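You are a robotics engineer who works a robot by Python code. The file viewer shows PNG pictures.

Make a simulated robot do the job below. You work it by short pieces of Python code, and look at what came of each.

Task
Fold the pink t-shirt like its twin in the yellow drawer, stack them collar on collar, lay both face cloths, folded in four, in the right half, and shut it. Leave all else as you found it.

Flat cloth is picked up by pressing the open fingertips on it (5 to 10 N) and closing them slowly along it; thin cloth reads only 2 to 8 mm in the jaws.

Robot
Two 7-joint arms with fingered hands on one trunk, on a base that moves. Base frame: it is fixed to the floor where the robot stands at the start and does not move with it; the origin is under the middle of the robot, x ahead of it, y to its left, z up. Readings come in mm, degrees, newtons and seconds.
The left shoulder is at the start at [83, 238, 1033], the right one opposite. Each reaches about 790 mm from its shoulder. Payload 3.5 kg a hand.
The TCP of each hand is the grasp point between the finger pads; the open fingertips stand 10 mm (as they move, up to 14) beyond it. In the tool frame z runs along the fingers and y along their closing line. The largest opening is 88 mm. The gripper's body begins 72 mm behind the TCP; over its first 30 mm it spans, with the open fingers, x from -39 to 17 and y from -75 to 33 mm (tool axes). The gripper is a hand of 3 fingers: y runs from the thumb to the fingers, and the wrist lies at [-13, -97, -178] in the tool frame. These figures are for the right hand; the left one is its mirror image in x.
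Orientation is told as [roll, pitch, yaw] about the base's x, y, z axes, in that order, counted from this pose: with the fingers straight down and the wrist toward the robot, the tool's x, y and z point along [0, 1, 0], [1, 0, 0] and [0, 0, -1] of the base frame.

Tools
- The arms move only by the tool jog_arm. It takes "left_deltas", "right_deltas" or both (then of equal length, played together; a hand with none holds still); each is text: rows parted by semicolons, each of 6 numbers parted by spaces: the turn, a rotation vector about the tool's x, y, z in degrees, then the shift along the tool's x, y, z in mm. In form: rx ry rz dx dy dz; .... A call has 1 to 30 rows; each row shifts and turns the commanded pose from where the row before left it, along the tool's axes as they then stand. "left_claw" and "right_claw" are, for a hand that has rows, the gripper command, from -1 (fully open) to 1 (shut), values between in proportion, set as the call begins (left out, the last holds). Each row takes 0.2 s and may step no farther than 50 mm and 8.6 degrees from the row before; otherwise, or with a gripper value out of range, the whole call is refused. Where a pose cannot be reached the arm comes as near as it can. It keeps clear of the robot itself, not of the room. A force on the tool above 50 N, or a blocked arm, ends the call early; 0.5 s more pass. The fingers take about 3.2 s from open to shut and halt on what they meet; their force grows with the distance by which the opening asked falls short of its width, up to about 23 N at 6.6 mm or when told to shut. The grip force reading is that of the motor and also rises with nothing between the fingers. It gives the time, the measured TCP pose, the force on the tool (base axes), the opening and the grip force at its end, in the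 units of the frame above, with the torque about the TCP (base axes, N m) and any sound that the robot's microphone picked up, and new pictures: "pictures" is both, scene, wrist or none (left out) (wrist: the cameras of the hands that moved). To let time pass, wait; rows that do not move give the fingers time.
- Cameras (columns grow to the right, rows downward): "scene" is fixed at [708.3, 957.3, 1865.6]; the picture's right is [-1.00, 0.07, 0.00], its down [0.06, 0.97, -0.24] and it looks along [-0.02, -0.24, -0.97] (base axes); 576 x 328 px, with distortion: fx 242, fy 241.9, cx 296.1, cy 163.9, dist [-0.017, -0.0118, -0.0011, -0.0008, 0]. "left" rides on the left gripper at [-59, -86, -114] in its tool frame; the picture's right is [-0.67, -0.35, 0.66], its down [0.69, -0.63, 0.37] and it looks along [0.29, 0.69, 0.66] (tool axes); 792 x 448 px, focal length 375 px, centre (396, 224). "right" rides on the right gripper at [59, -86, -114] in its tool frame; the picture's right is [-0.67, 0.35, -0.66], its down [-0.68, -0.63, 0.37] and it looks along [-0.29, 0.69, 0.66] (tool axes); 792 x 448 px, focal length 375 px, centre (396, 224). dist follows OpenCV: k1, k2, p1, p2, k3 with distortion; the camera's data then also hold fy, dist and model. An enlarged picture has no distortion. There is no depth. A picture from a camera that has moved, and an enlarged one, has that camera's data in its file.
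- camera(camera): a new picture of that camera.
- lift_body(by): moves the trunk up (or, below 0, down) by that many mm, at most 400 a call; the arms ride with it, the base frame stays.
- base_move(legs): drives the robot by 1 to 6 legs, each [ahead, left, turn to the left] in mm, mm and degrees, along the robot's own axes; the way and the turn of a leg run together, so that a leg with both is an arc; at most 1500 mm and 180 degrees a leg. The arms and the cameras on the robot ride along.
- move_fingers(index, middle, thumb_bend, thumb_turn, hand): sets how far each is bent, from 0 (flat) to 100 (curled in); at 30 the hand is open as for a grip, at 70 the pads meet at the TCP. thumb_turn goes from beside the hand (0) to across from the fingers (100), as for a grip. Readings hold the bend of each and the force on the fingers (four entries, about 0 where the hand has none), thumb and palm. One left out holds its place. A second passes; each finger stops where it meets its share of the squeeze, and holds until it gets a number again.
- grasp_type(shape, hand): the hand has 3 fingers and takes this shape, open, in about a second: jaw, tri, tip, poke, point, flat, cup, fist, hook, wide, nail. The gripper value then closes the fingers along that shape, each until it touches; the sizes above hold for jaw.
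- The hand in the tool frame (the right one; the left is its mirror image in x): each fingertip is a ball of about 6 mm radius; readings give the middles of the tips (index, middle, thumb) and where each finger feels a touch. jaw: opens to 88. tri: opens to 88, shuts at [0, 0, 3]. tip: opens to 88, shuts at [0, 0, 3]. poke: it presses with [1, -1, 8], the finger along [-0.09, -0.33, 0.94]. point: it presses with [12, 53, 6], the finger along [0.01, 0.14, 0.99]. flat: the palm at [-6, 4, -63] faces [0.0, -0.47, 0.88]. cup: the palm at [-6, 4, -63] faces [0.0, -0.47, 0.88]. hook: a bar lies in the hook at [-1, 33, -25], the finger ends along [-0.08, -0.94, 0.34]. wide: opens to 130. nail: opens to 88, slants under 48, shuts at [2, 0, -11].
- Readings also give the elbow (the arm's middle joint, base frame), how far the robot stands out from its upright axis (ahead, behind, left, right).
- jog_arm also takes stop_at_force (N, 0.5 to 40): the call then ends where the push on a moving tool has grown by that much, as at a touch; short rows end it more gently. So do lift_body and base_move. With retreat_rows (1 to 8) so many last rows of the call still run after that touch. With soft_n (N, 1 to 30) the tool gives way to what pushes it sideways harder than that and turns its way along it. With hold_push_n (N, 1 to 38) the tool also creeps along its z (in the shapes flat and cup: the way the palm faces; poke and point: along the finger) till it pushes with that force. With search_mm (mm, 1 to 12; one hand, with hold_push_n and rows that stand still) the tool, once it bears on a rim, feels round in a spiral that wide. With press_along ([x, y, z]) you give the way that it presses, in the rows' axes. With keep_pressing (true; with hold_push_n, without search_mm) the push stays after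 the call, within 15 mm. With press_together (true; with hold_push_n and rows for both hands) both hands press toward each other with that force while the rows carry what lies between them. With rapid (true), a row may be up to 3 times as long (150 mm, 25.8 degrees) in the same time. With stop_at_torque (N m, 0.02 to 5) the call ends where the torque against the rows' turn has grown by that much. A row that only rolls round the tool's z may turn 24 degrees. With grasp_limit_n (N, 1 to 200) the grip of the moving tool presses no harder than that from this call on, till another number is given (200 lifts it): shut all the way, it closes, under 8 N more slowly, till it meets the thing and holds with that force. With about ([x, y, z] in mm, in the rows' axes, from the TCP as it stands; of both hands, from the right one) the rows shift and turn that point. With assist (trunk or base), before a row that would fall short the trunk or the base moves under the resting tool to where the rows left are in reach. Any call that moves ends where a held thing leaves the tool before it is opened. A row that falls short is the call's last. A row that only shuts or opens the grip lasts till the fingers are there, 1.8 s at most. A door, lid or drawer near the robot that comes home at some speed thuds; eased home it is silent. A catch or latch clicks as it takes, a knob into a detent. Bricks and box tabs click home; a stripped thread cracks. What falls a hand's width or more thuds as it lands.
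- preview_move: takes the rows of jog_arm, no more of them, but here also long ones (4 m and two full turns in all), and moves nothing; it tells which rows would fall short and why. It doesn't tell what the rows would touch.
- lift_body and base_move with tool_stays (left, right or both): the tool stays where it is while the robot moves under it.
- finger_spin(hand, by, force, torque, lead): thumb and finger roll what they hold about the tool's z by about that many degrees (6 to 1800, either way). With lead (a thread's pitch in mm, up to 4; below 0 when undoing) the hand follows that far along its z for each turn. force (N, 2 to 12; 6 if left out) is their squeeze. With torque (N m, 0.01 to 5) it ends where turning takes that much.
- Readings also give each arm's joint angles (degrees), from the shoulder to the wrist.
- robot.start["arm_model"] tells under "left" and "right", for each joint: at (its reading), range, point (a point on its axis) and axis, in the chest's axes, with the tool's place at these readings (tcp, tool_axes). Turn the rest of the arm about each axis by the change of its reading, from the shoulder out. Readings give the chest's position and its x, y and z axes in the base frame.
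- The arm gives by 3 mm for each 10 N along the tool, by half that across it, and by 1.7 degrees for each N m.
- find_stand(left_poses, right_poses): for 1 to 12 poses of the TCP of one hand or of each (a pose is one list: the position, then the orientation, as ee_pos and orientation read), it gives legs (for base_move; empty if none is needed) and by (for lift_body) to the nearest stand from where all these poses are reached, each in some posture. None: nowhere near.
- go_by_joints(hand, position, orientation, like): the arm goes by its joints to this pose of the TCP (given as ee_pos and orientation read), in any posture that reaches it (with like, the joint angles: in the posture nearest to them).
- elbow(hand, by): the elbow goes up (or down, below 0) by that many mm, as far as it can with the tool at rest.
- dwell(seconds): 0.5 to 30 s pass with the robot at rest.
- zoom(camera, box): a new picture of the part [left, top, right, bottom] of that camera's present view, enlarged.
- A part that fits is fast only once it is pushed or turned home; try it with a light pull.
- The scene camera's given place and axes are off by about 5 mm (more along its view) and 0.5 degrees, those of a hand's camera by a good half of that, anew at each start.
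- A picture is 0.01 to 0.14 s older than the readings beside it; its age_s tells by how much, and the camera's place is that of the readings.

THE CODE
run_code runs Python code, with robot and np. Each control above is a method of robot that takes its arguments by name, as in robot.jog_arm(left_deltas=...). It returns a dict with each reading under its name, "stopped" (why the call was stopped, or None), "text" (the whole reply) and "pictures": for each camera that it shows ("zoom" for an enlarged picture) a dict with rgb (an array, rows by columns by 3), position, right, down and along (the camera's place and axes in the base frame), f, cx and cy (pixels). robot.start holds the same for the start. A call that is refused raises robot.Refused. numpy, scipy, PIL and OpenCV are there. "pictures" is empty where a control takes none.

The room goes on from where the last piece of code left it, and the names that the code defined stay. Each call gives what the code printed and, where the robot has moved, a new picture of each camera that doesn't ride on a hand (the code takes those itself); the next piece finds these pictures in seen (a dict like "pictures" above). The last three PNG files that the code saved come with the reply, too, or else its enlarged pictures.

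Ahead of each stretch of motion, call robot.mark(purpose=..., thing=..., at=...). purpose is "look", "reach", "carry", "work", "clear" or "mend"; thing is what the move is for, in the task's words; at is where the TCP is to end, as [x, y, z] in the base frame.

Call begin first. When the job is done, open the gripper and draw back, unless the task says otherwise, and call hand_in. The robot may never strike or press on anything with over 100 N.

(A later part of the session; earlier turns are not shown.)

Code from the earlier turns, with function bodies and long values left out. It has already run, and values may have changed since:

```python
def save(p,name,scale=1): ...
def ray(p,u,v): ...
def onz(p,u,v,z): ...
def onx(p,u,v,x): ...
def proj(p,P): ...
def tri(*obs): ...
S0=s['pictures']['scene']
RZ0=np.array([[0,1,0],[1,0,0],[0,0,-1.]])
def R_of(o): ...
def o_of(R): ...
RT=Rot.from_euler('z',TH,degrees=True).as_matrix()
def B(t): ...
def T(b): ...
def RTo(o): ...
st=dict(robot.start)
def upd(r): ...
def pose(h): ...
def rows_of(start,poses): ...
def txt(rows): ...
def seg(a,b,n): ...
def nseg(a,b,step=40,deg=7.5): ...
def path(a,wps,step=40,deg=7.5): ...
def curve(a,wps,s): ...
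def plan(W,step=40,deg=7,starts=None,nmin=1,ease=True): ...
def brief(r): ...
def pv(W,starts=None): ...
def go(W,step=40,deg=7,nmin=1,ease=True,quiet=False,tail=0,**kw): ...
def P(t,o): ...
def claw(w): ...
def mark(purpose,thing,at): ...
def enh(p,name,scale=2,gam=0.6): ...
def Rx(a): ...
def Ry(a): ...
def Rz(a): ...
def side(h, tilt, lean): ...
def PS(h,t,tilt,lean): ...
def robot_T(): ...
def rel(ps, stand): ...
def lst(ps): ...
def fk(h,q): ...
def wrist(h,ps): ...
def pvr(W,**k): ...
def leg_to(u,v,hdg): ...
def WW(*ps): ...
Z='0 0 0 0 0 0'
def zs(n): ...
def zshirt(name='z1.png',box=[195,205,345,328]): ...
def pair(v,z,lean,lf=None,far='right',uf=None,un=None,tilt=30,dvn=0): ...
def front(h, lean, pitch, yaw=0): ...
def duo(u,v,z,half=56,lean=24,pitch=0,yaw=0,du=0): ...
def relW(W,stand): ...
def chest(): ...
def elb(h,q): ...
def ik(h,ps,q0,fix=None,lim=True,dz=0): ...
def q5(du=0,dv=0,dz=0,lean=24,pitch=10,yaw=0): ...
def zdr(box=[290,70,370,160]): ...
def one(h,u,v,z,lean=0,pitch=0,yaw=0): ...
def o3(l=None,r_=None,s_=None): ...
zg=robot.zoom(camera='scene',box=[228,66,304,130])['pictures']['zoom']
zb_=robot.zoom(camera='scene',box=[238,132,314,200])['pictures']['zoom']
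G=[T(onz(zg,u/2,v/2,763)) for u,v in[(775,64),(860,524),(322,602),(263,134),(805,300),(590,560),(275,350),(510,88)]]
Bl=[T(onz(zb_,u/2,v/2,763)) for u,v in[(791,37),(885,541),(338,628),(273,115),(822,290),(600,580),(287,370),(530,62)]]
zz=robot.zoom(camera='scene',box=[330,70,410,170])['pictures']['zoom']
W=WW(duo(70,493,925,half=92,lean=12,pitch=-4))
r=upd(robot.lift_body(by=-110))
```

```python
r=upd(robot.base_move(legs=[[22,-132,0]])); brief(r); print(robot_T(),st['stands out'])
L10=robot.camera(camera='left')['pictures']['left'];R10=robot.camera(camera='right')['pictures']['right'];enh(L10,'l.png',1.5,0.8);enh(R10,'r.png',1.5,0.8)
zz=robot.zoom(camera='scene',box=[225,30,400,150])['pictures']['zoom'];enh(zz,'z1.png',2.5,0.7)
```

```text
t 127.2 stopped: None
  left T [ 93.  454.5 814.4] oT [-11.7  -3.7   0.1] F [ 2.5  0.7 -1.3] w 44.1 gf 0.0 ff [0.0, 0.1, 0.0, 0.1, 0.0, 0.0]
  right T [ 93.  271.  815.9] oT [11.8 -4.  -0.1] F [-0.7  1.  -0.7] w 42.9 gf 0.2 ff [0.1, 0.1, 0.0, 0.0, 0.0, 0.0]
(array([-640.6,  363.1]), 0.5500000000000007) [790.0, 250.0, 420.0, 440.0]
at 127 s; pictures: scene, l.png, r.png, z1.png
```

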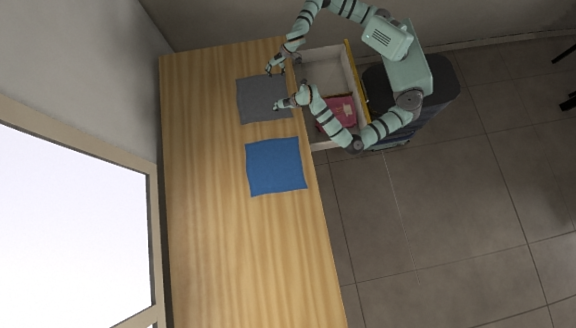

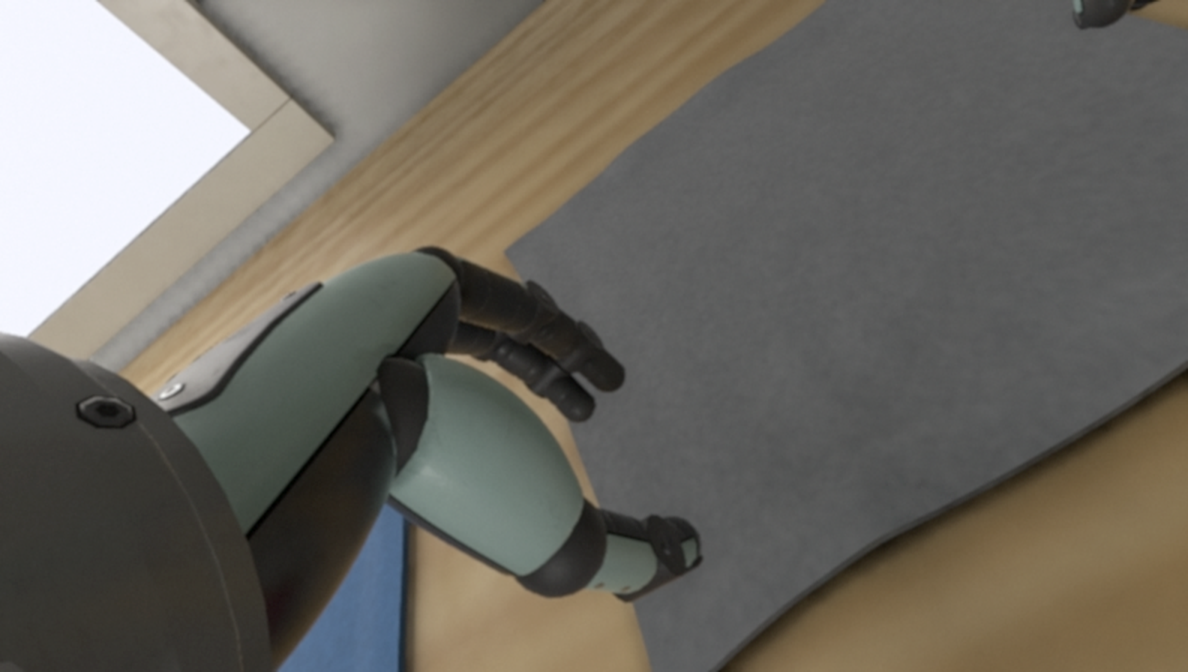

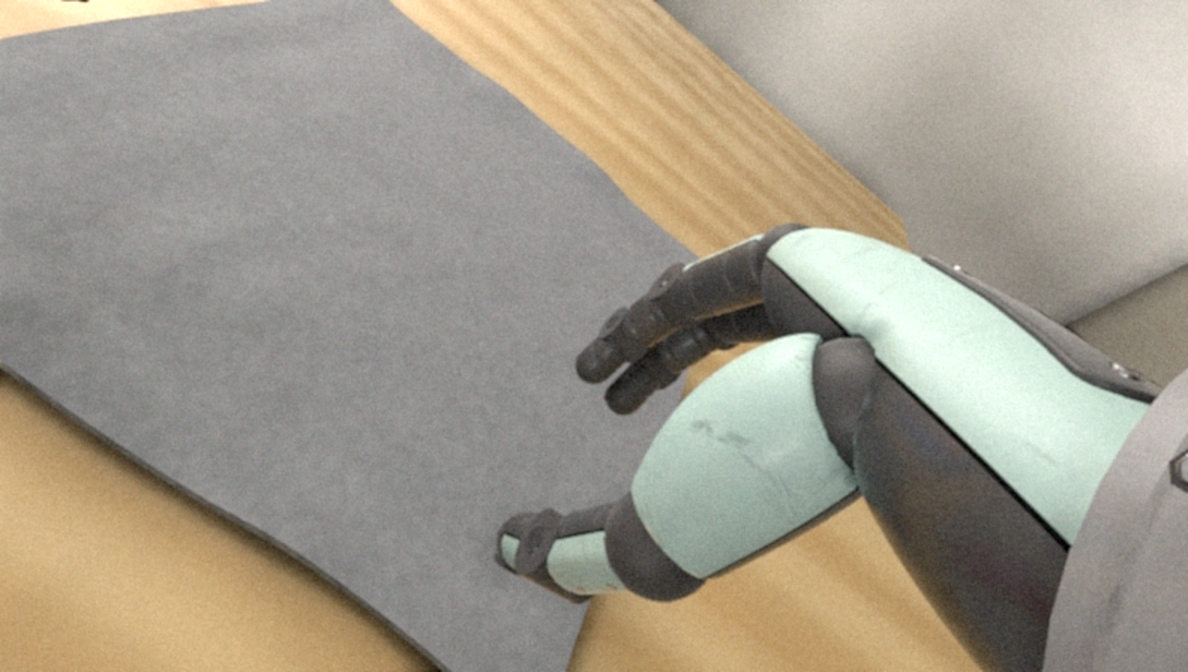

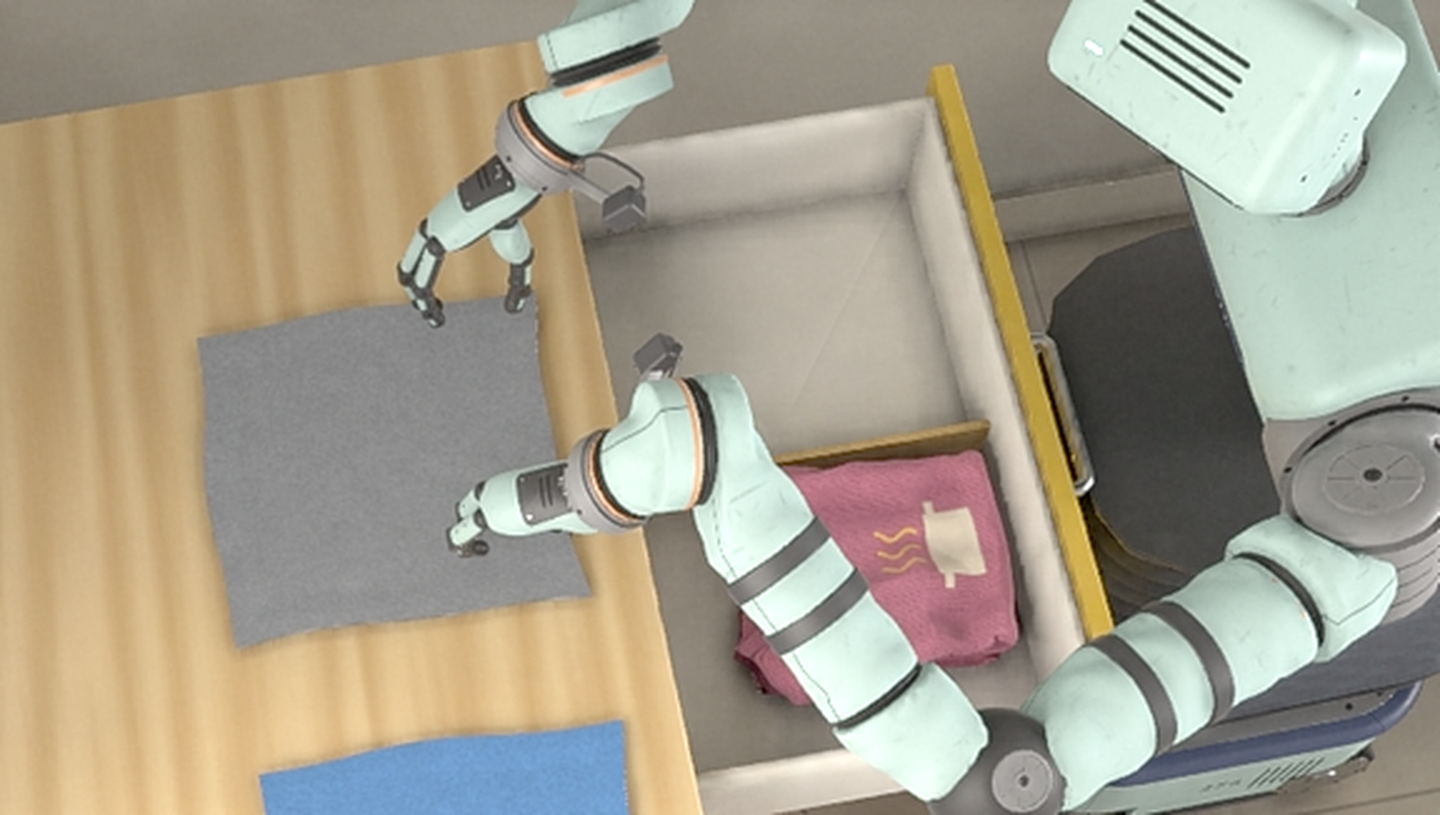

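```python
print('near',[T(onz(L10,u/1.5,v/1.5,763))[:2] for u,v in[(730,655),(880,539),(1150,381)]],[T(onz(R10,u/1.5,v/1.5,763))[:2] for u,v in[(100,430),(400,634)]])
print('far',[T(onz(L10,u/1.5,v/1.5,763))[:2] for u,v in[(505,252),(620,153),(780,36)]],[T(onz(R10,u/1.5,v/1.5,763))[:2] for u,v in[(460,60),(590,158)]])
print('sides',T(onz(L10,640/1.5,630/1.5,763)),T(onz(R10,578/1.5,635/1.5,763)))
def fold1(vc,um=180):
    up=WW(duo(um+2,vc,815,half=84,lean=12,pitch=-6),duo(um+25,vc,905,half=84,lean=12,pitch=-18))
    dn=WW(duo(um+15,vc,885,half=84,lean=12,pitch=-18),duo(um-40,vc,865,half=84,lean=12,pitch=-22),duo(um-105,vc,808,half=84,lean=12,pitch=-28),duo(um-135,vc,785,half=84,lean=12,pitch=-30))
    return up,dn
up,dn=fold1(361); a_=WW(duo(180,361,775,half=85,lean=12,pitch=-2))
print(pvr({h:a_[h]+up[h]+dn[h] for h in up},step=30))
```

```text
near [array([ 50.1, 464.8]), array([ 54.6, 413.6]), array([ 52.3, 339.1])] [array([ 53.3, 368.7]), array([ 49.6, 276.7])]
far [array([298.1, 481.3]), array([303.8, 391.6]), array([293.2, 286.4])] [array([319.1, 415.8]), array([326.1, 321.9])]
sides [ 68.7 486.8 763. ] [ 75.3 226.9 763. ]
right hand would fall short: row 15, 16 (row 15: joint 5 at its end (1 is at the shoulder); short by 21.0 mm and 2.0 degrees; another posture of the arm reaches the last pose; with assist the robot looks for a place from which the rows are in reach)
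at 127 s; pictures: scene
```

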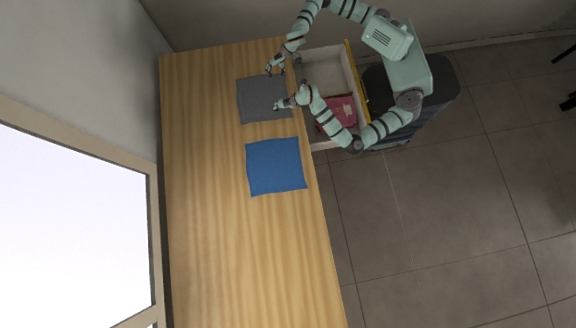

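```python
def fold1(vc,um=182,pe=-20,hf=84):
    up=WW(duo(um+2,vc,815,half=hf,lean=12,pitch=-5),duo(um+30,vc,905,half=hf,lean=12,pitch=-15))
    dn=WW(duo(um+20,vc,885,half=hf,lean=12,pitch=-15),duo(um-35,vc,865,half=hf,lean=12,pitch=-17),duo(um-100,vc,808,half=hf,lean=12,pitch=pe),duo(um-130,vc,785,half=hf,lean=12,pitch=pe))
    return up,dn
a_=WW(duo(182,358,775,half=85,lean=12,pitch=-2))
for pe in(-24,-20,-15):
    up,dn=fold1(358,pe=pe); print(pe,pvr({h:a_[h]+up[h]+dn[h] for h in up},step=30)[:150])
def pinch(hands,n1=5,F=7):
    k={h+'_deltas':zs(n1) for h in hands}
    r=upd(robot.jog_arm(**k,hold_push_n=F)); brief(r)
    k={h+'_deltas':zs(6) for h in hands}; k.update({h+'_claw':1 for h in hands})
    r=upd(robot.jog_arm(**k,hold_push_n=F,pictures='wrist')); brief(r)
    print([st[h+'_fingertips'] for h in hands]); return r
def shots(r,box,g=0.8):
    for h,n in(('left','l.png'),('right','r.png')):
        if h in r['pictures']: enh(r['pictures'][h],n,1.5,g)
    z=robot.zoom(camera='scene',box=box)['pictures']['zoom'];enh(z,'z1.png',2.5,g);return z
GB=[225,55,325,135]
mark('reach','grey face cloth',B([182,273,775]))
r=go(WW(duo(165,358,800,half=87,lean=12,pitch=-3),duo(182,358,779,half=86,lean=12,pitch=-2)),step=30,quiet=True)
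mark('work','grey face cloth',B([182,273,775]))
r=pinch(['left','right']); zz=shots(r,GB)
```

```text
-24 every row is in reach
-20 every row is in reach
-15 every row is in reach
t 130.6 stopped: None
  left T [182.3 442.5 772.8] oT [-12.2  -2.1   0.2] F [0.3 1.3 3.5] w 44.4 gf 0.1 ff [0.0, 0.1, 0.1, 0.0, 0.0, 0.1]
  right T [181.9 272.8 773.3] oT [12.  -2.  -0.1] F [-2.1 -0.4  6.1] w 44.1 gf 0.0 ff [0.1, 0.0, 0.0, 0.0, 0.0, 0.0]
  * left joints allow a turn about the tool's z of [50.0, -40.0]
  * right joints allow a turn about the tool's z of [50.0, -10.0]
t 134.4 stopped: None
  left T [182.2 441.  772.3] oT [-12.2  -2.2   0.2] F [1.3 0.2 6.1] w 0.0 gf 22.7 ff [0.0, 0.0, 0.0, 0.1, 0.0, 0.0]
  right T [181.7 272.9 774.4] oT [12.1 -2.2 -0.2] F [-1.  -0.3  7.7] w 0.0 gf 22.8 ff [0.1, 0.0, 0.0, 0.0, 0.0, 0.0]
  * left joints allow a turn about the tool's z of [50.0, -40.0]
  * right joints allow a turn about the tool's z of [50.0, -10.0]
[[[-5.8, 2.1, 2.6], [10.4, 4.3, 1.9], [0.1, -10.2, 2.1]], [[5.2, 3.1, 4.2], [-6.1, 4.5, 1.8], [0.2, -8.8, 1.9]]]
at 134 s; pictures: scene, l.png, r.png, z1.png
```

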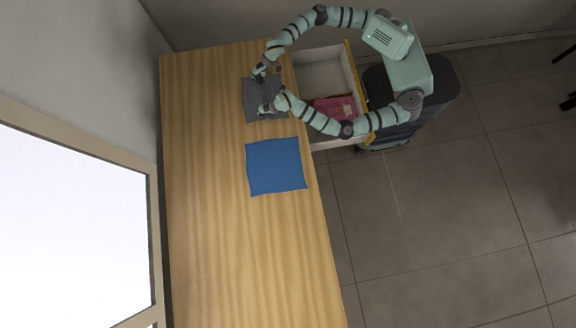

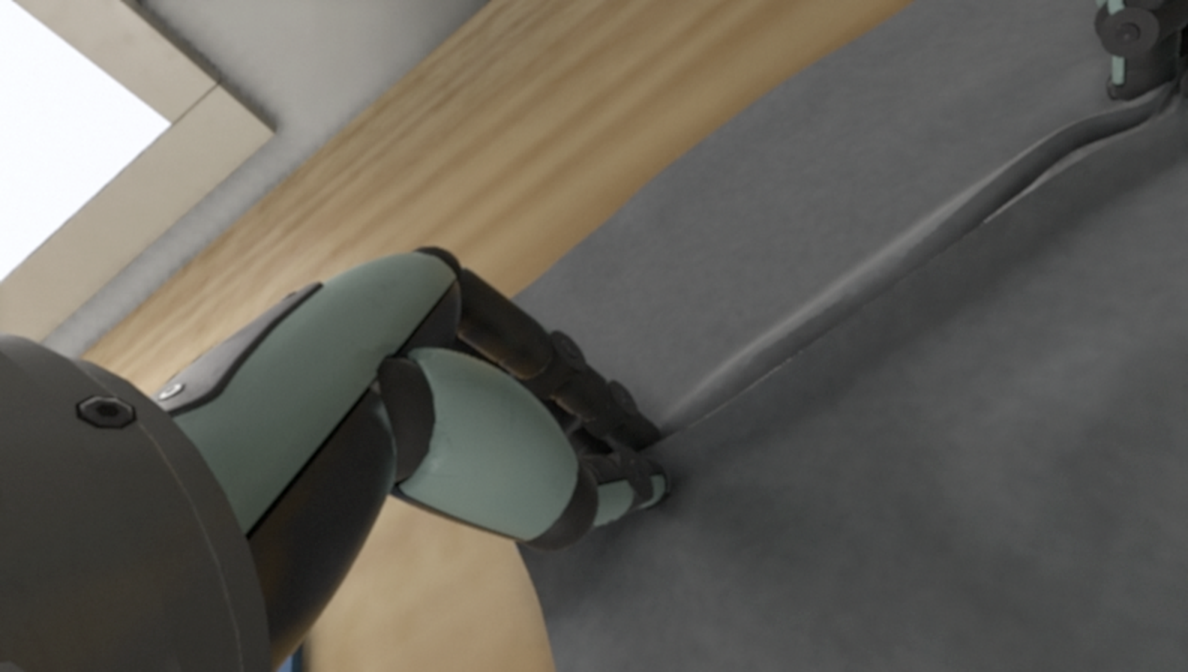

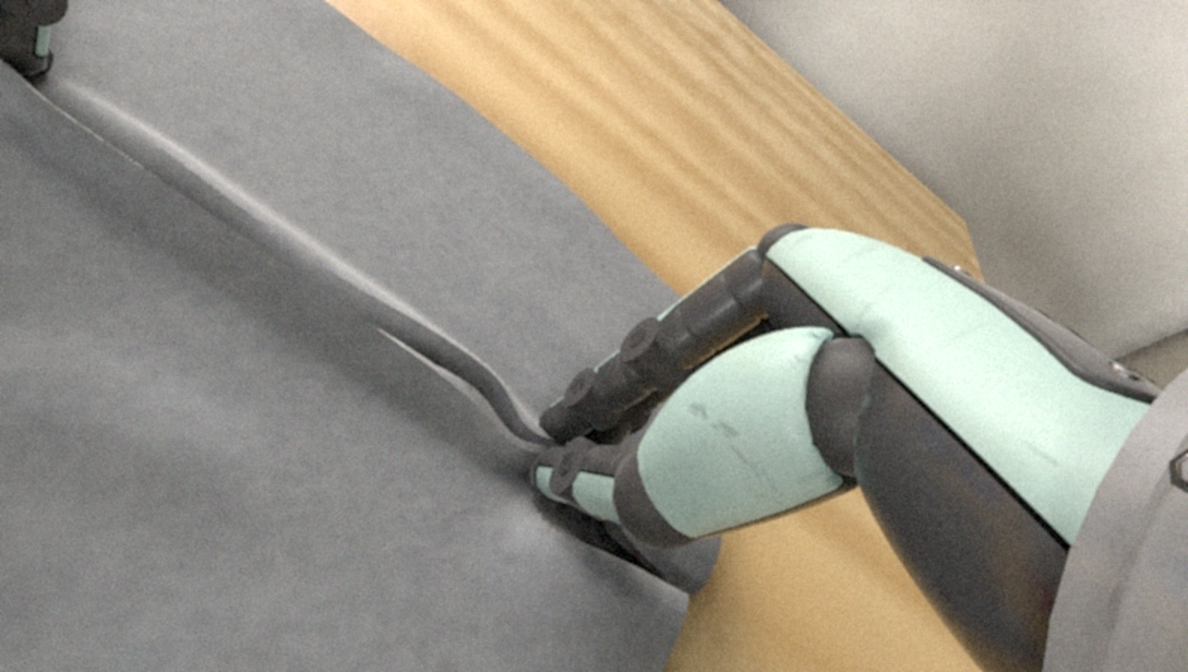

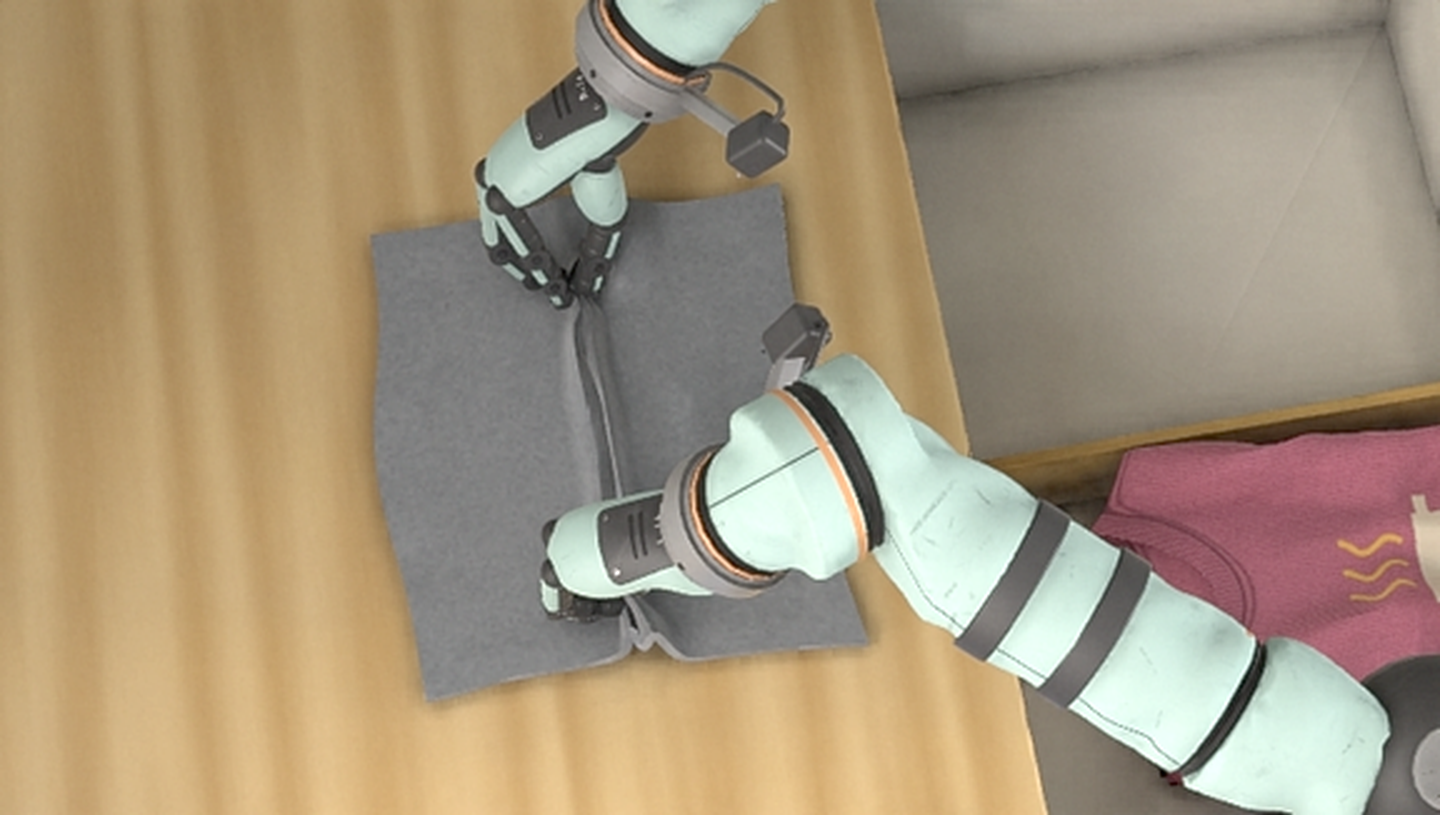

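```python
up,dn=fold1(357,pe=-24,hf=84.5)
mark('work','grey face cloth',B([212,273,905]))
r=go(up,step=20,pictures='wrist'); zz=shots(r,[225,45,325,135])
```

```text
t 137.3 stopped: None
  left T [212.4 441.7 900.7] oT [-11.9 -15.   -0.1] F [-0.1 -0.2 -0.3] w 0.0 gf 23.1 ff [0.0, 0.0, 0.0, 0.1, 0.1, 0.0]
  right T [213.3 273.1 900.5] oT [ 11.7 -14.6   0.4] F [-2.6 -0.5 -1.8] w 0.0 gf 22.6 ff [0.0, 0.0, 0.1, 0.0, 0.0, 0.0]
  * left joints allow a turn about the tool's z of [40.0, -30.0]
  * right joints allow a turn about the tool's z of [40.0, -10.0]
at 139 s; pictures: scene, l.png, r.png, z1.png
```

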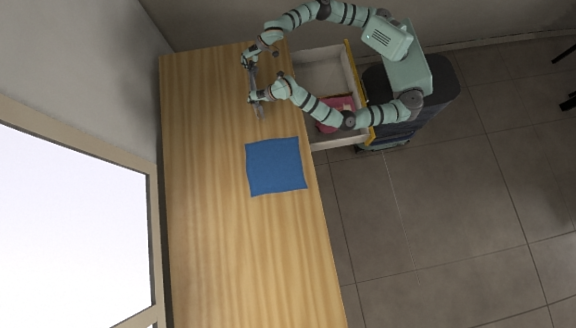

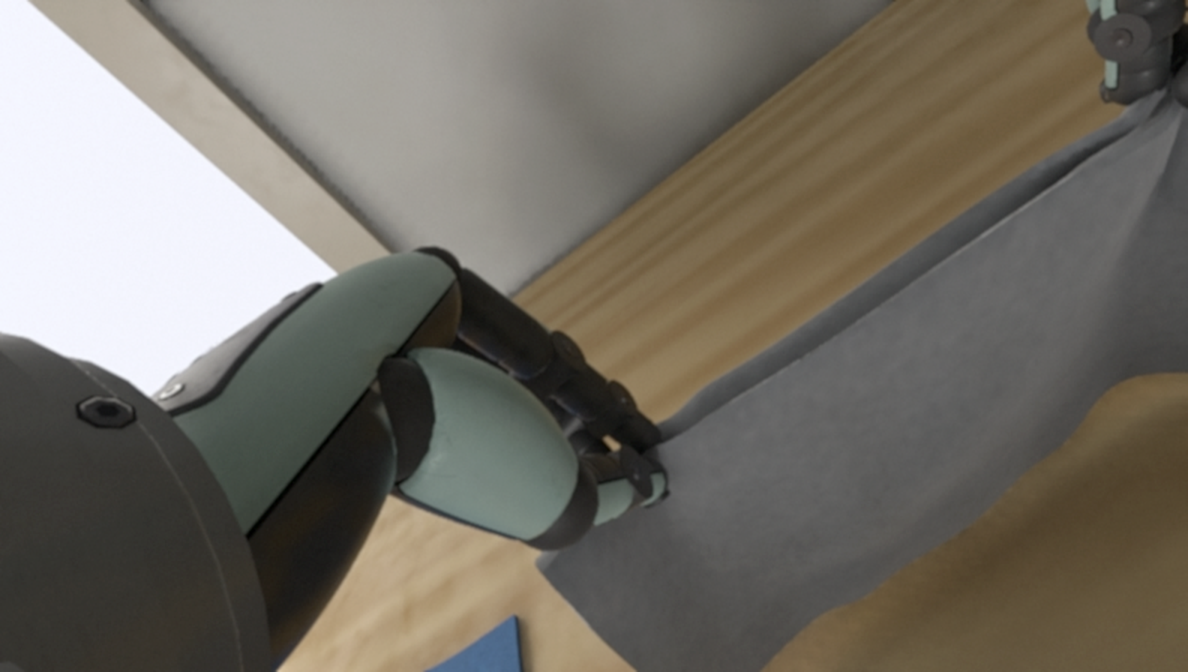

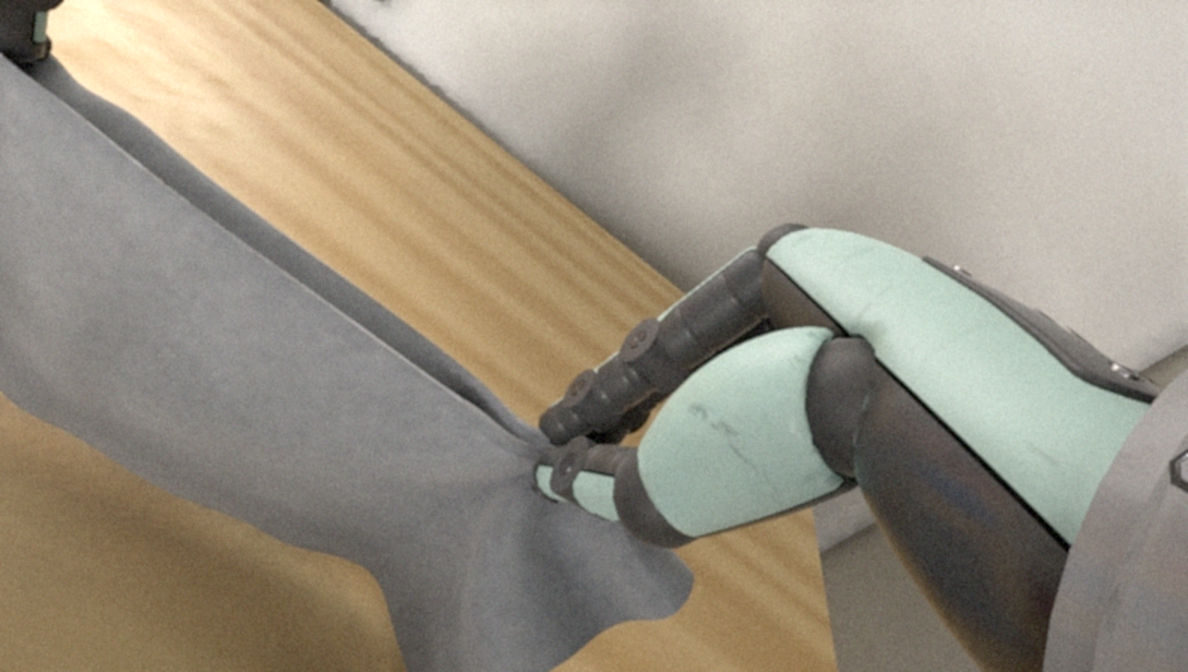

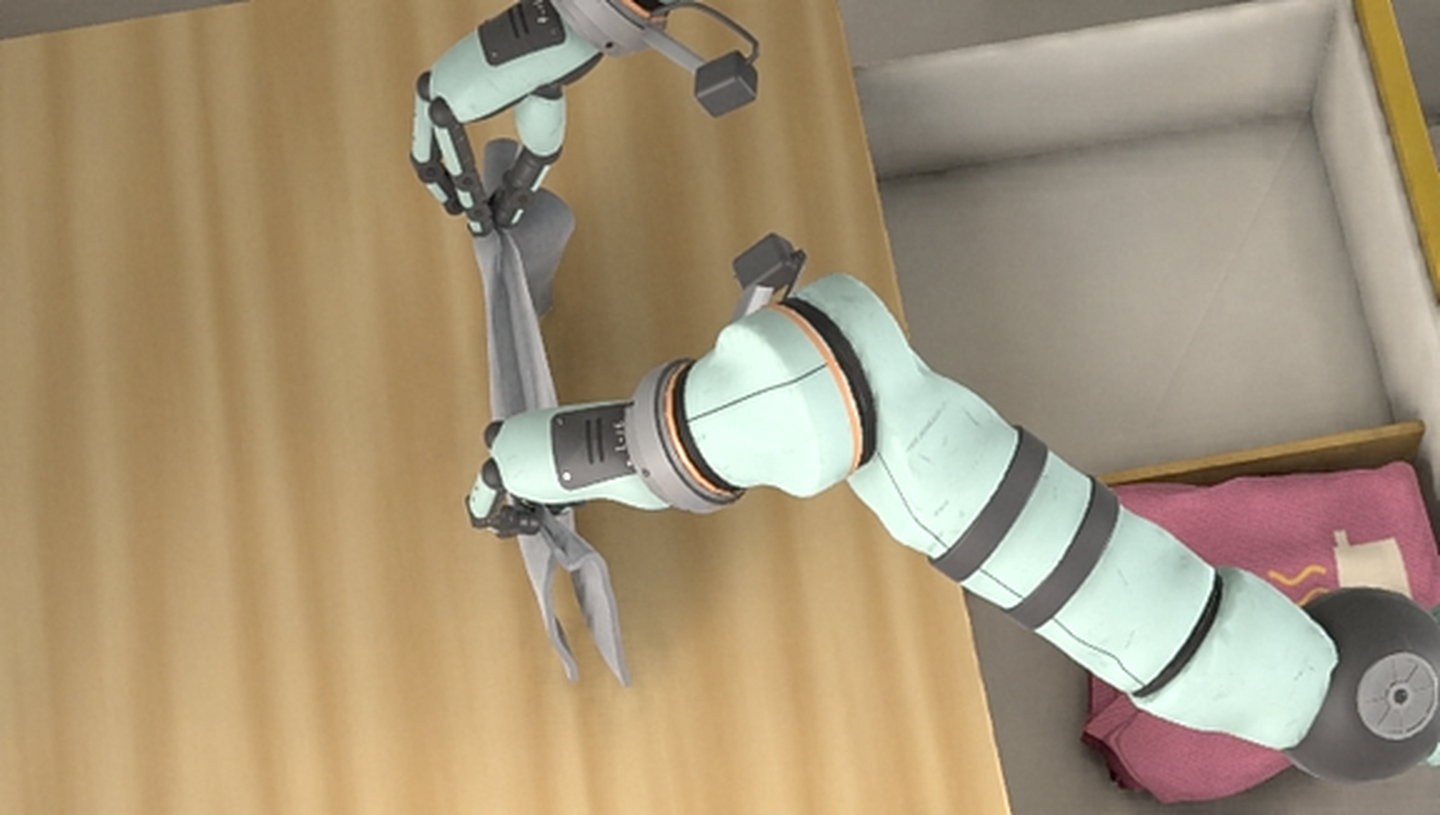

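```python
dn=WW(duo(203,357,880,half=84.5,lean=12,pitch=-15),duo(155,357,860,half=84.5,lean=12,pitch=-18),duo(90,357,806,half=84.5,lean=12,pitch=-23),duo(52,357,783,half=84.5,lean=12,pitch=-24))
print(pvr(dn,step=16))
mark('work','grey face cloth',B([52,273,783]))
r=go(dn,step=16,pictures='wrist'); zz=shots(r,[235,55,335,135])
```

```text
every row is in reach
t 142.5 stopped: None
  left T [ 51.4 442.  783.8] oT [-12.2 -23.6   0.2] F [ 0.  -0.5 -0.9] w 0.0 gf 22.8 ff [0.1, 0.0, 0.0, 0.0, 0.1, 0.0]
  right T [ 51.3 274.  782.3] oT [ 12.4 -23.9  -0.2] F [-2.7  0.2 -0.7] w 0.0 gf 23.1 ff [0.0, 0.0, 0.0, 0.0, 0.0, 0.0]
  * left joints allow a turn about the tool's z of [300.0, -50.0]
  * right joints allow a turn about the tool's z of [300.0, 0.0]
at 143 s; pictures: scene, l.png, r.png, z1.png
```

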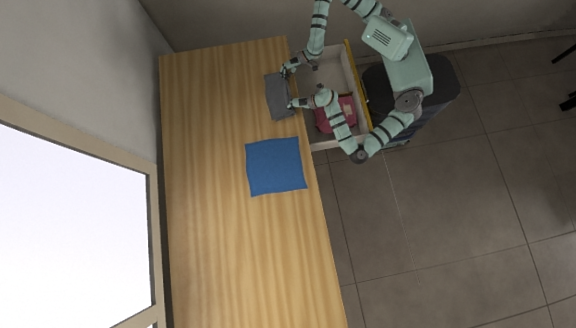

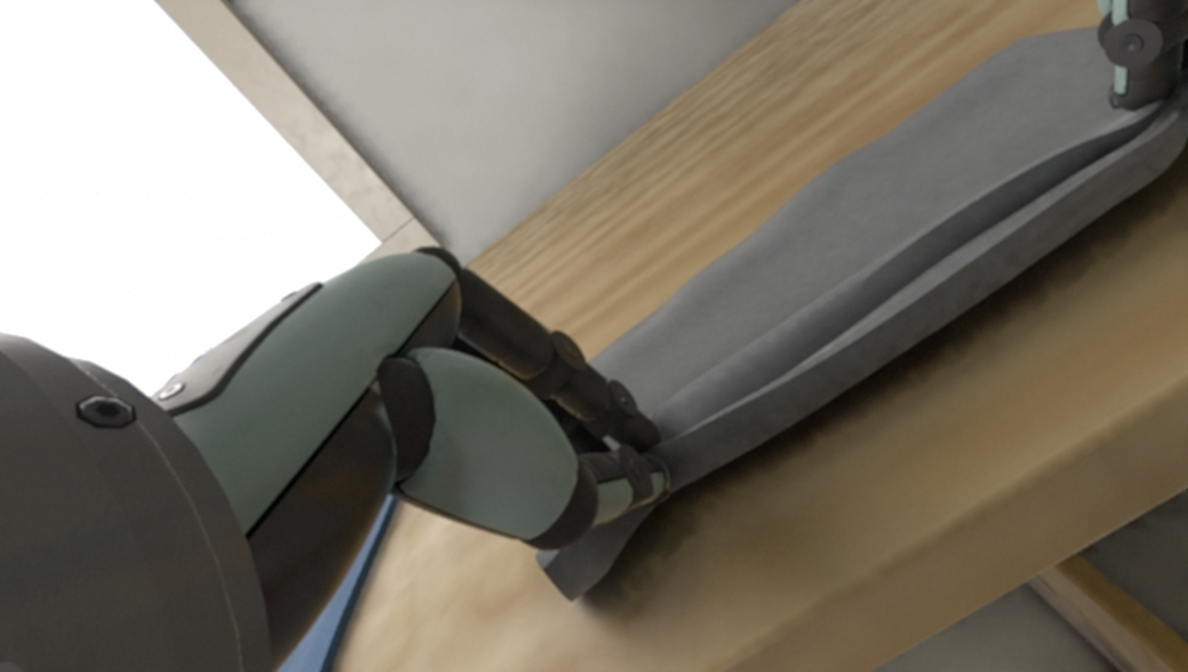

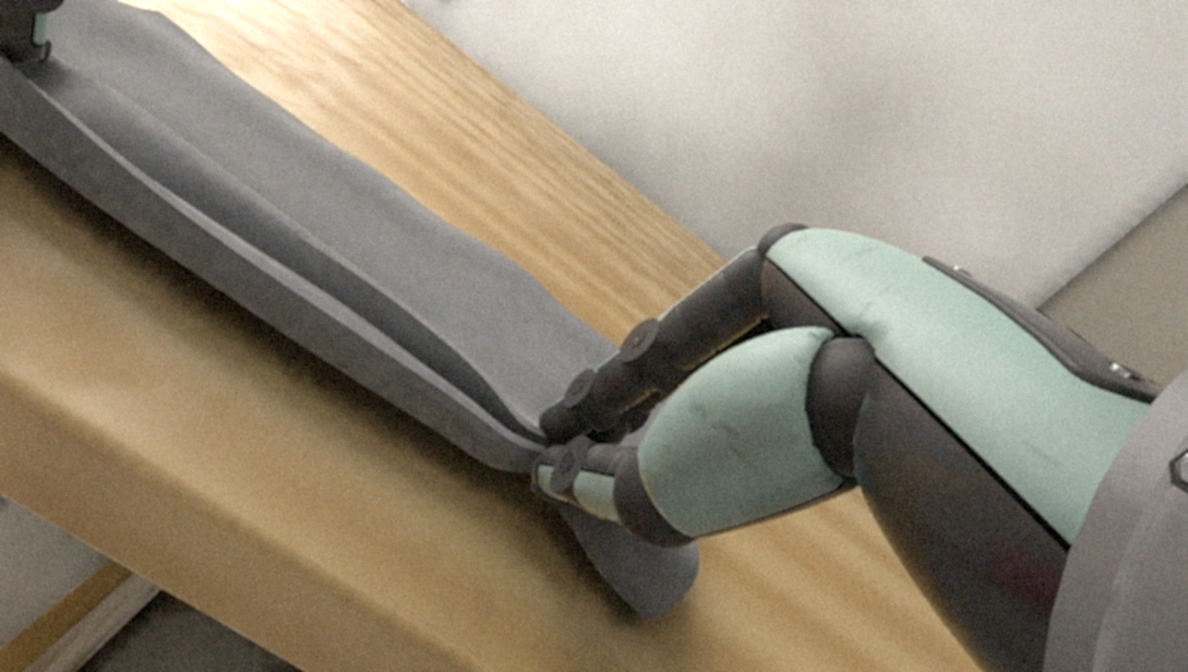

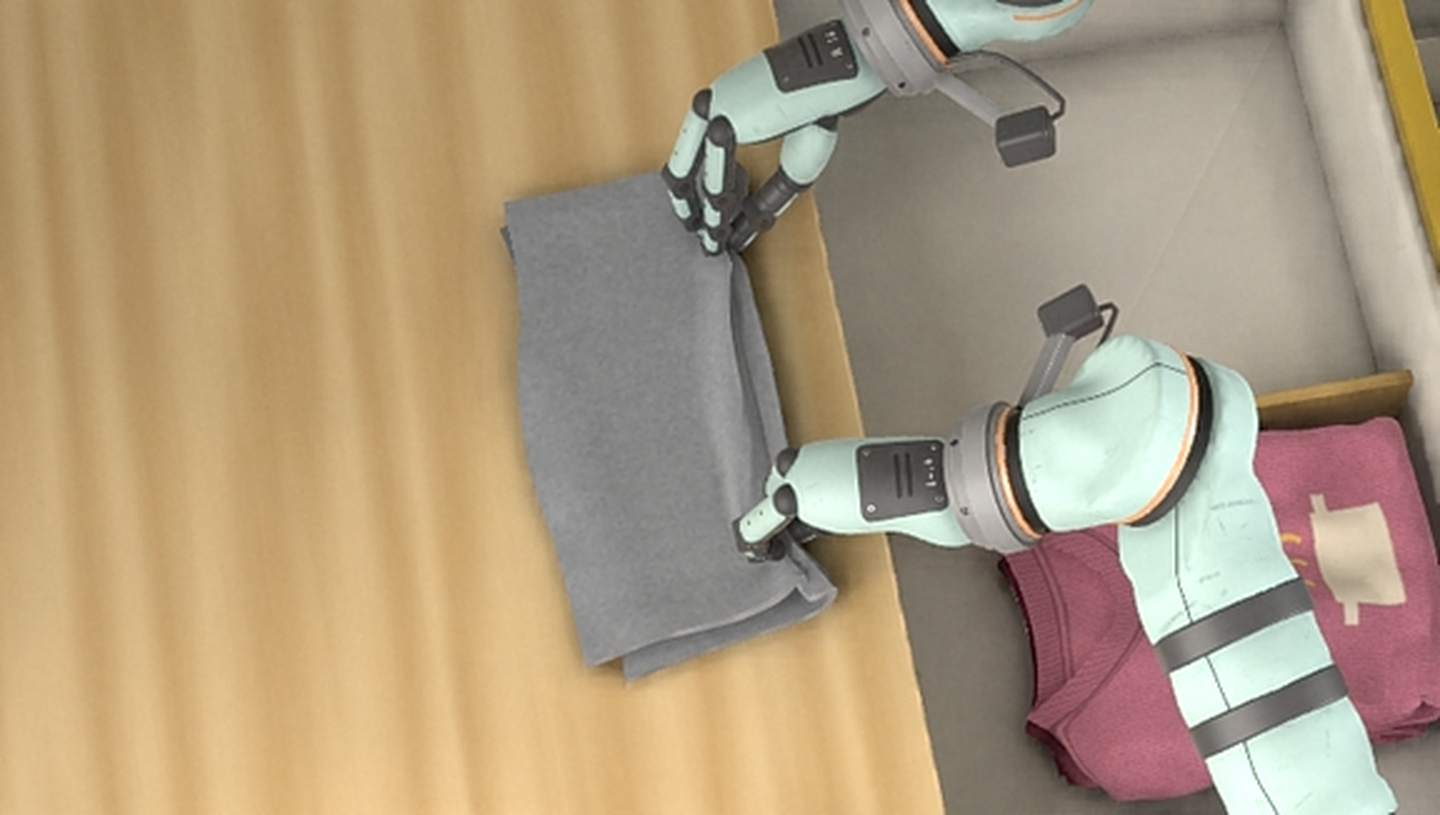

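```python
def rh(u,v,z,tilt=0,lean=0,yaw=90): return (B([u,v,z]),RT@Rx(lean)@Ry(-tilt)@Rz(yaw)@RZ0)
rel1={'right':[one('right',38,270,808,12,-22),(B([70,310,850]),RT@Rz(45)@Ry(-20)@Rx(12)@RZ0),rh(98,358,835,18,2)],
      'left':[one('left',38,446,808,12,-22),one('left',30,510,850,12,-12),one('left',30,540,860,12,-6)]}
print(pvr(rel1,step=30))
def lay2(uc,t0=18,t1=8):
    return [rh(105,358,777,t0,2),rh(105,358,915,t0,2),rh(uc,322,900,t1,0),rh(uc,320,735,t1,0),rh(uc,275,705,t1,3),rh(uc,205,650,t1,6),rh(uc,175,630,t1,6)]
for uc in(-78,-228):
  for t1 in(18,8,0):
    print(uc,t1,pv({'right':rel1['right']+lay2(uc,t1=t1),'left':rel1['left']+[rel1['left'][-1]]*7})[0][:220])
```

```text
every row is in reach
-78 18 right hand would fall short: row 2, 3, 4, 5, 6, 7, 8, 9, 10 (row 2: joint 7 at its end (1 is at the shoulder); short by 8.0 mm and 6.0 degrees; another posture of the arm reaches the last pose; with assist the robot look
-78 8 right hand would fall short: row 2, 3, 4, 5, 6, 7, 8, 9, 10 (row 2: joint 7 at its end (1 is at the shoulder); short by 8.0 mm and 6.0 degrees; another posture of the arm reaches the last pose; with assist the robot look
-78 0 right hand would fall short: row 2, 3, 4, 5, 6, 7, 8, 9, 10 (row 2: joint 7 at its end (1 is at the shoulder); short by 8.0 mm and 6.0 degrees; another posture of the arm reaches the last pose; with assist the robot look
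-228 18 right hand would fall short: row 2, 3, 4, 5, 6, 7, 8, 9, 10 (row 2: joint 7 at its end (1 is at the shoulder); short by 8.0 mm and 6.0 degrees; another posture of the arm reaches the last pose; with assist the robot look
-228 8 right hand would fall short: row 2, 3, 4, 5, 6, 7, 8, 9, 10 (row 2: joint 7 at its end (1 is at the shoulder); short by 8.0 mm and 6.0 degrees; another posture of the arm reaches the last pose; with assist the robot look
-228 0 right hand would fall short: row 2, 3, 4, 5, 6, 7, 8, 9, 10 (row 2: joint 7 at its end (1 is at the shoulder); short by 8.0 mm and 6.0 degrees; another posture of the arm reaches the last pose; with assist the robot look
at 143 s; pictures: scene
```

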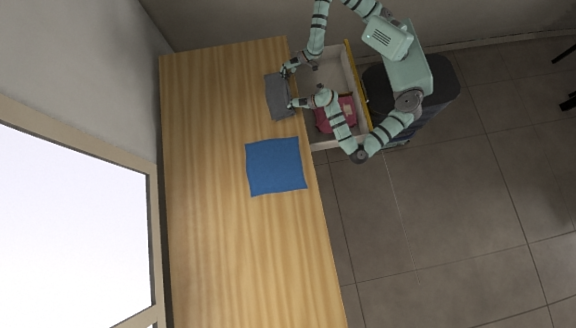

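```python
print(st['left_joint angles'],st['right_joint angles'])
def pvf(W,step=50,deg=8):
    while True:
        rows={h:[] for h in W}; A={h:pose(h) for h in W}; idx=[]
        for i in range(len(next(iter(W.values())))):
            n=max(nseg(A[h],W[h][i],step,deg) for h in W)
            for h in W: rows[h]+=rows_of(A[h],seg(A[h],W[h][i],n)); A[h]=W[h][i]
            idx.append(len(rows[h]))
        if idx[-1]<=30: break
        step*=1.15;deg*=1.08
    t=robot.preview_move(**{h+'_deltas':txt(rows[h]) for h in W})['text'].split('\n')
    return idx,[x[:230] for x in t if 'fingertips' not in x]
for uc in(-78,-228):
  for t1 in(18,5):
    print('R',uc,t1,pvf({'right':rel1['right']+lay2(uc,t1=t1),'left':rel1['left']+[rel1['left'][-1]]*7}))
def lh(u,v,z,tilt=0,lean=0,yaw=-90): return (B([u,v,z]),RT@Rx(lean)@Ry(-tilt)@Rz(yaw)@RZ0)
relL={'left':[one('left',38,446,808,12,-22),(B([70,405,850]),RT@Rz(-45)@Ry(-20)@Rx(-12)@RZ0),lh(98,358,835,18,-2)],
      'right':[one('right',38,270,808,12,-22),one('right',40,170,860,12,-10),one('right',60,20,880,12,0)]}
def lay2L(uc,t0=18,t1=8):
    return [lh(105,358,777,t0,-2),lh(105,358,915,t0,-2),lh(uc,150,900,t1,-10),lh(uc,150,735,t1,-10),lh(uc,195,705,t1,-12),lh(uc,265,650,t1,-18),lh(uc,295,630,t1,-20)]
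for uc in(-78,-228):
  for t1 in(18,5):
    print('L',uc,t1,pvf({'left':relL['left']+lay2L(uc,t1=t1),'right':relL['right']+[relL['right'][-1]]*7}))
```

```text
[91.6, 54.6, -46.8, 114.5, 56.0, -92.3, 102.8] [148.5, 62.9, -121.9, 116.5, -163.7, 58.8, -74.0]
R -78 18 ([1, 7, 13, 15, 18, 22, 25, 26, 28, 29], ['right hand would fall short: row 7, 8, 9, 10, 11, 12, 13, 14, 15, 16, 17, 18, 19, 20, 21, 22, 23, 24, 25, 26, 27, 28, 29 (row 7: joint 7 at its end (1 is at the shoulder); short by 8.0 mm and 6.0 degrees; another posture of the ar'])
R -78 5 ([1, 7, 13, 15, 18, 22, 25, 26, 28, 29], ['right hand would fall short: row 7, 8, 9, 10, 11, 12, 13, 14, 15, 16, 17, 18, 19, 20, 21, 22, 23, 24, 25, 26, 27, 28, 29 (row 7: joint 7 at its end (1 is at the shoulder); short by 8.0 mm and 6.0 degrees; another posture of the ar'])
R -228 18 ([1, 6, 12, 13, 16, 22, 25, 26, 28, 29], ['right hand would fall short: row 18, 19, 20, 21, 22, 23, 24, 25, 26, 27, 28, 29 (row 18: joint 1, 5 at its end (1 is at the shoulder); short by 37.0 mm and 0.0 degrees; another posture of the arm reaches the last pose; with assist'])
R -228 5 ([1, 6, 12, 13, 16, 22, 25, 26, 28, 29], ['right hand would fall short: row 18, 19, 20, 21, 22, 23, 24, 25, 26, 27, 28, 29 (row 18: joint 1, 5 at its end (1 is at the shoulder); short by 24.0 mm and 1.0 degrees; another posture of the arm reaches the last pose; with assist'])
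L -78 18 ([1, 7, 13, 15, 18, 23, 26, 27, 29, 30], ['every row is in reach'])
L -78 5 ([1, 7, 13, 15, 18, 23, 26, 27, 29, 30], ['every row is in reach'])
L -228 18 ([1, 6, 12, 13, 16, 22, 25, 26, 28, 29], ["left hand would fall short: row 22, 23, 24, 25, 26, 27, 28, 29 (row 22: the arm would meet the robot's body; short by 42.0 mm and 1.0 degrees; another posture of the arm reaches the last pose; with assist the robot looks for a pla"])
L -228 5 ([1, 6, 12, 13, 16, 22, 25, 26, 28, 29], ['every row is in reach'])
at 143 s; pictures: scene
```

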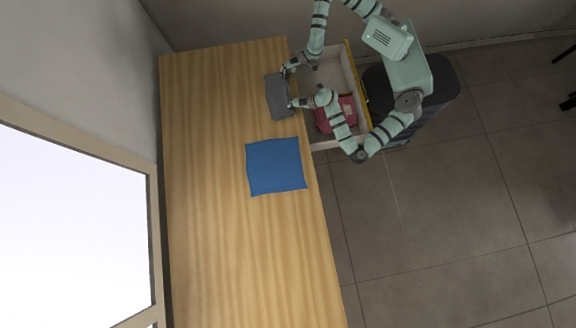

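```python
relL['right']=[one('right',38,270,808,12,-22),one('right',60,180,860,10,-10),one('right',100,70,890,6,-5)]
def lay2L(uc,t=18):
    return [lh(105,358,777,t,-2),lh(105,358,915,t,-2),lh(uc,140,900,t,-4),lh(uc,140,735,t,-4),lh(uc,185,705,t,-5),lh(uc,255,650,t,-8),lh(uc,285,630,t,-8)]
res=pvf({'left':relL['left']+lay2L(-78),'right':relL['right']+[relL['right'][-1]]*7});print(res)
if res[1][0].startswith('every'):
    mark('clear','grey face cloth',B([38,446,808]))
    r=upd(robot.jog_arm(left_deltas=Z,right_deltas=Z,left_claw=claw(24),right_claw=claw(24)))
    mark('reach','grey face cloth',B([100,358,777]))
    r=go(relL,step=30,left_claw=claw(44),right_claw=claw(44),pictures='wrist'); L11=r['pictures']['left'];R11=r['pictures']['right']; zz=shots(r,[235,55,335,135]); print(st['stands out'])
```

```text
([1, 7, 13, 15, 18, 23, 26, 27, 29, 30], ['every row is in reach'])
t 148.2 stopped: None
  left T [ 97.7 356.5 834.1] oT [ 18.   -1.5 -90.1] F [ 0.5 -0.5  0. ] w 43.2 gf 0.0 ff [0.0, 0.0, 0.1, 0.0, 0.1, 0.0]
  right T [ 99.4  69.9 890.3] oT [ 5.9 -5.4 -0.1] F [-0.8 -0.6 -0.6] w 43.2 gf 0.0 ff [0.0, 0.0, 0.0, 0.1, 0.0, 0.0]
  * left joints allow a turn about the tool's z of [30.0, -150.0]
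  * right joints allow a turn about the tool's z of [110.0, 0.0]
[790.0, 250.0, 330.0, 510.0]
at 148 s; pictures: scene, l.png, r.png, z1.png
```

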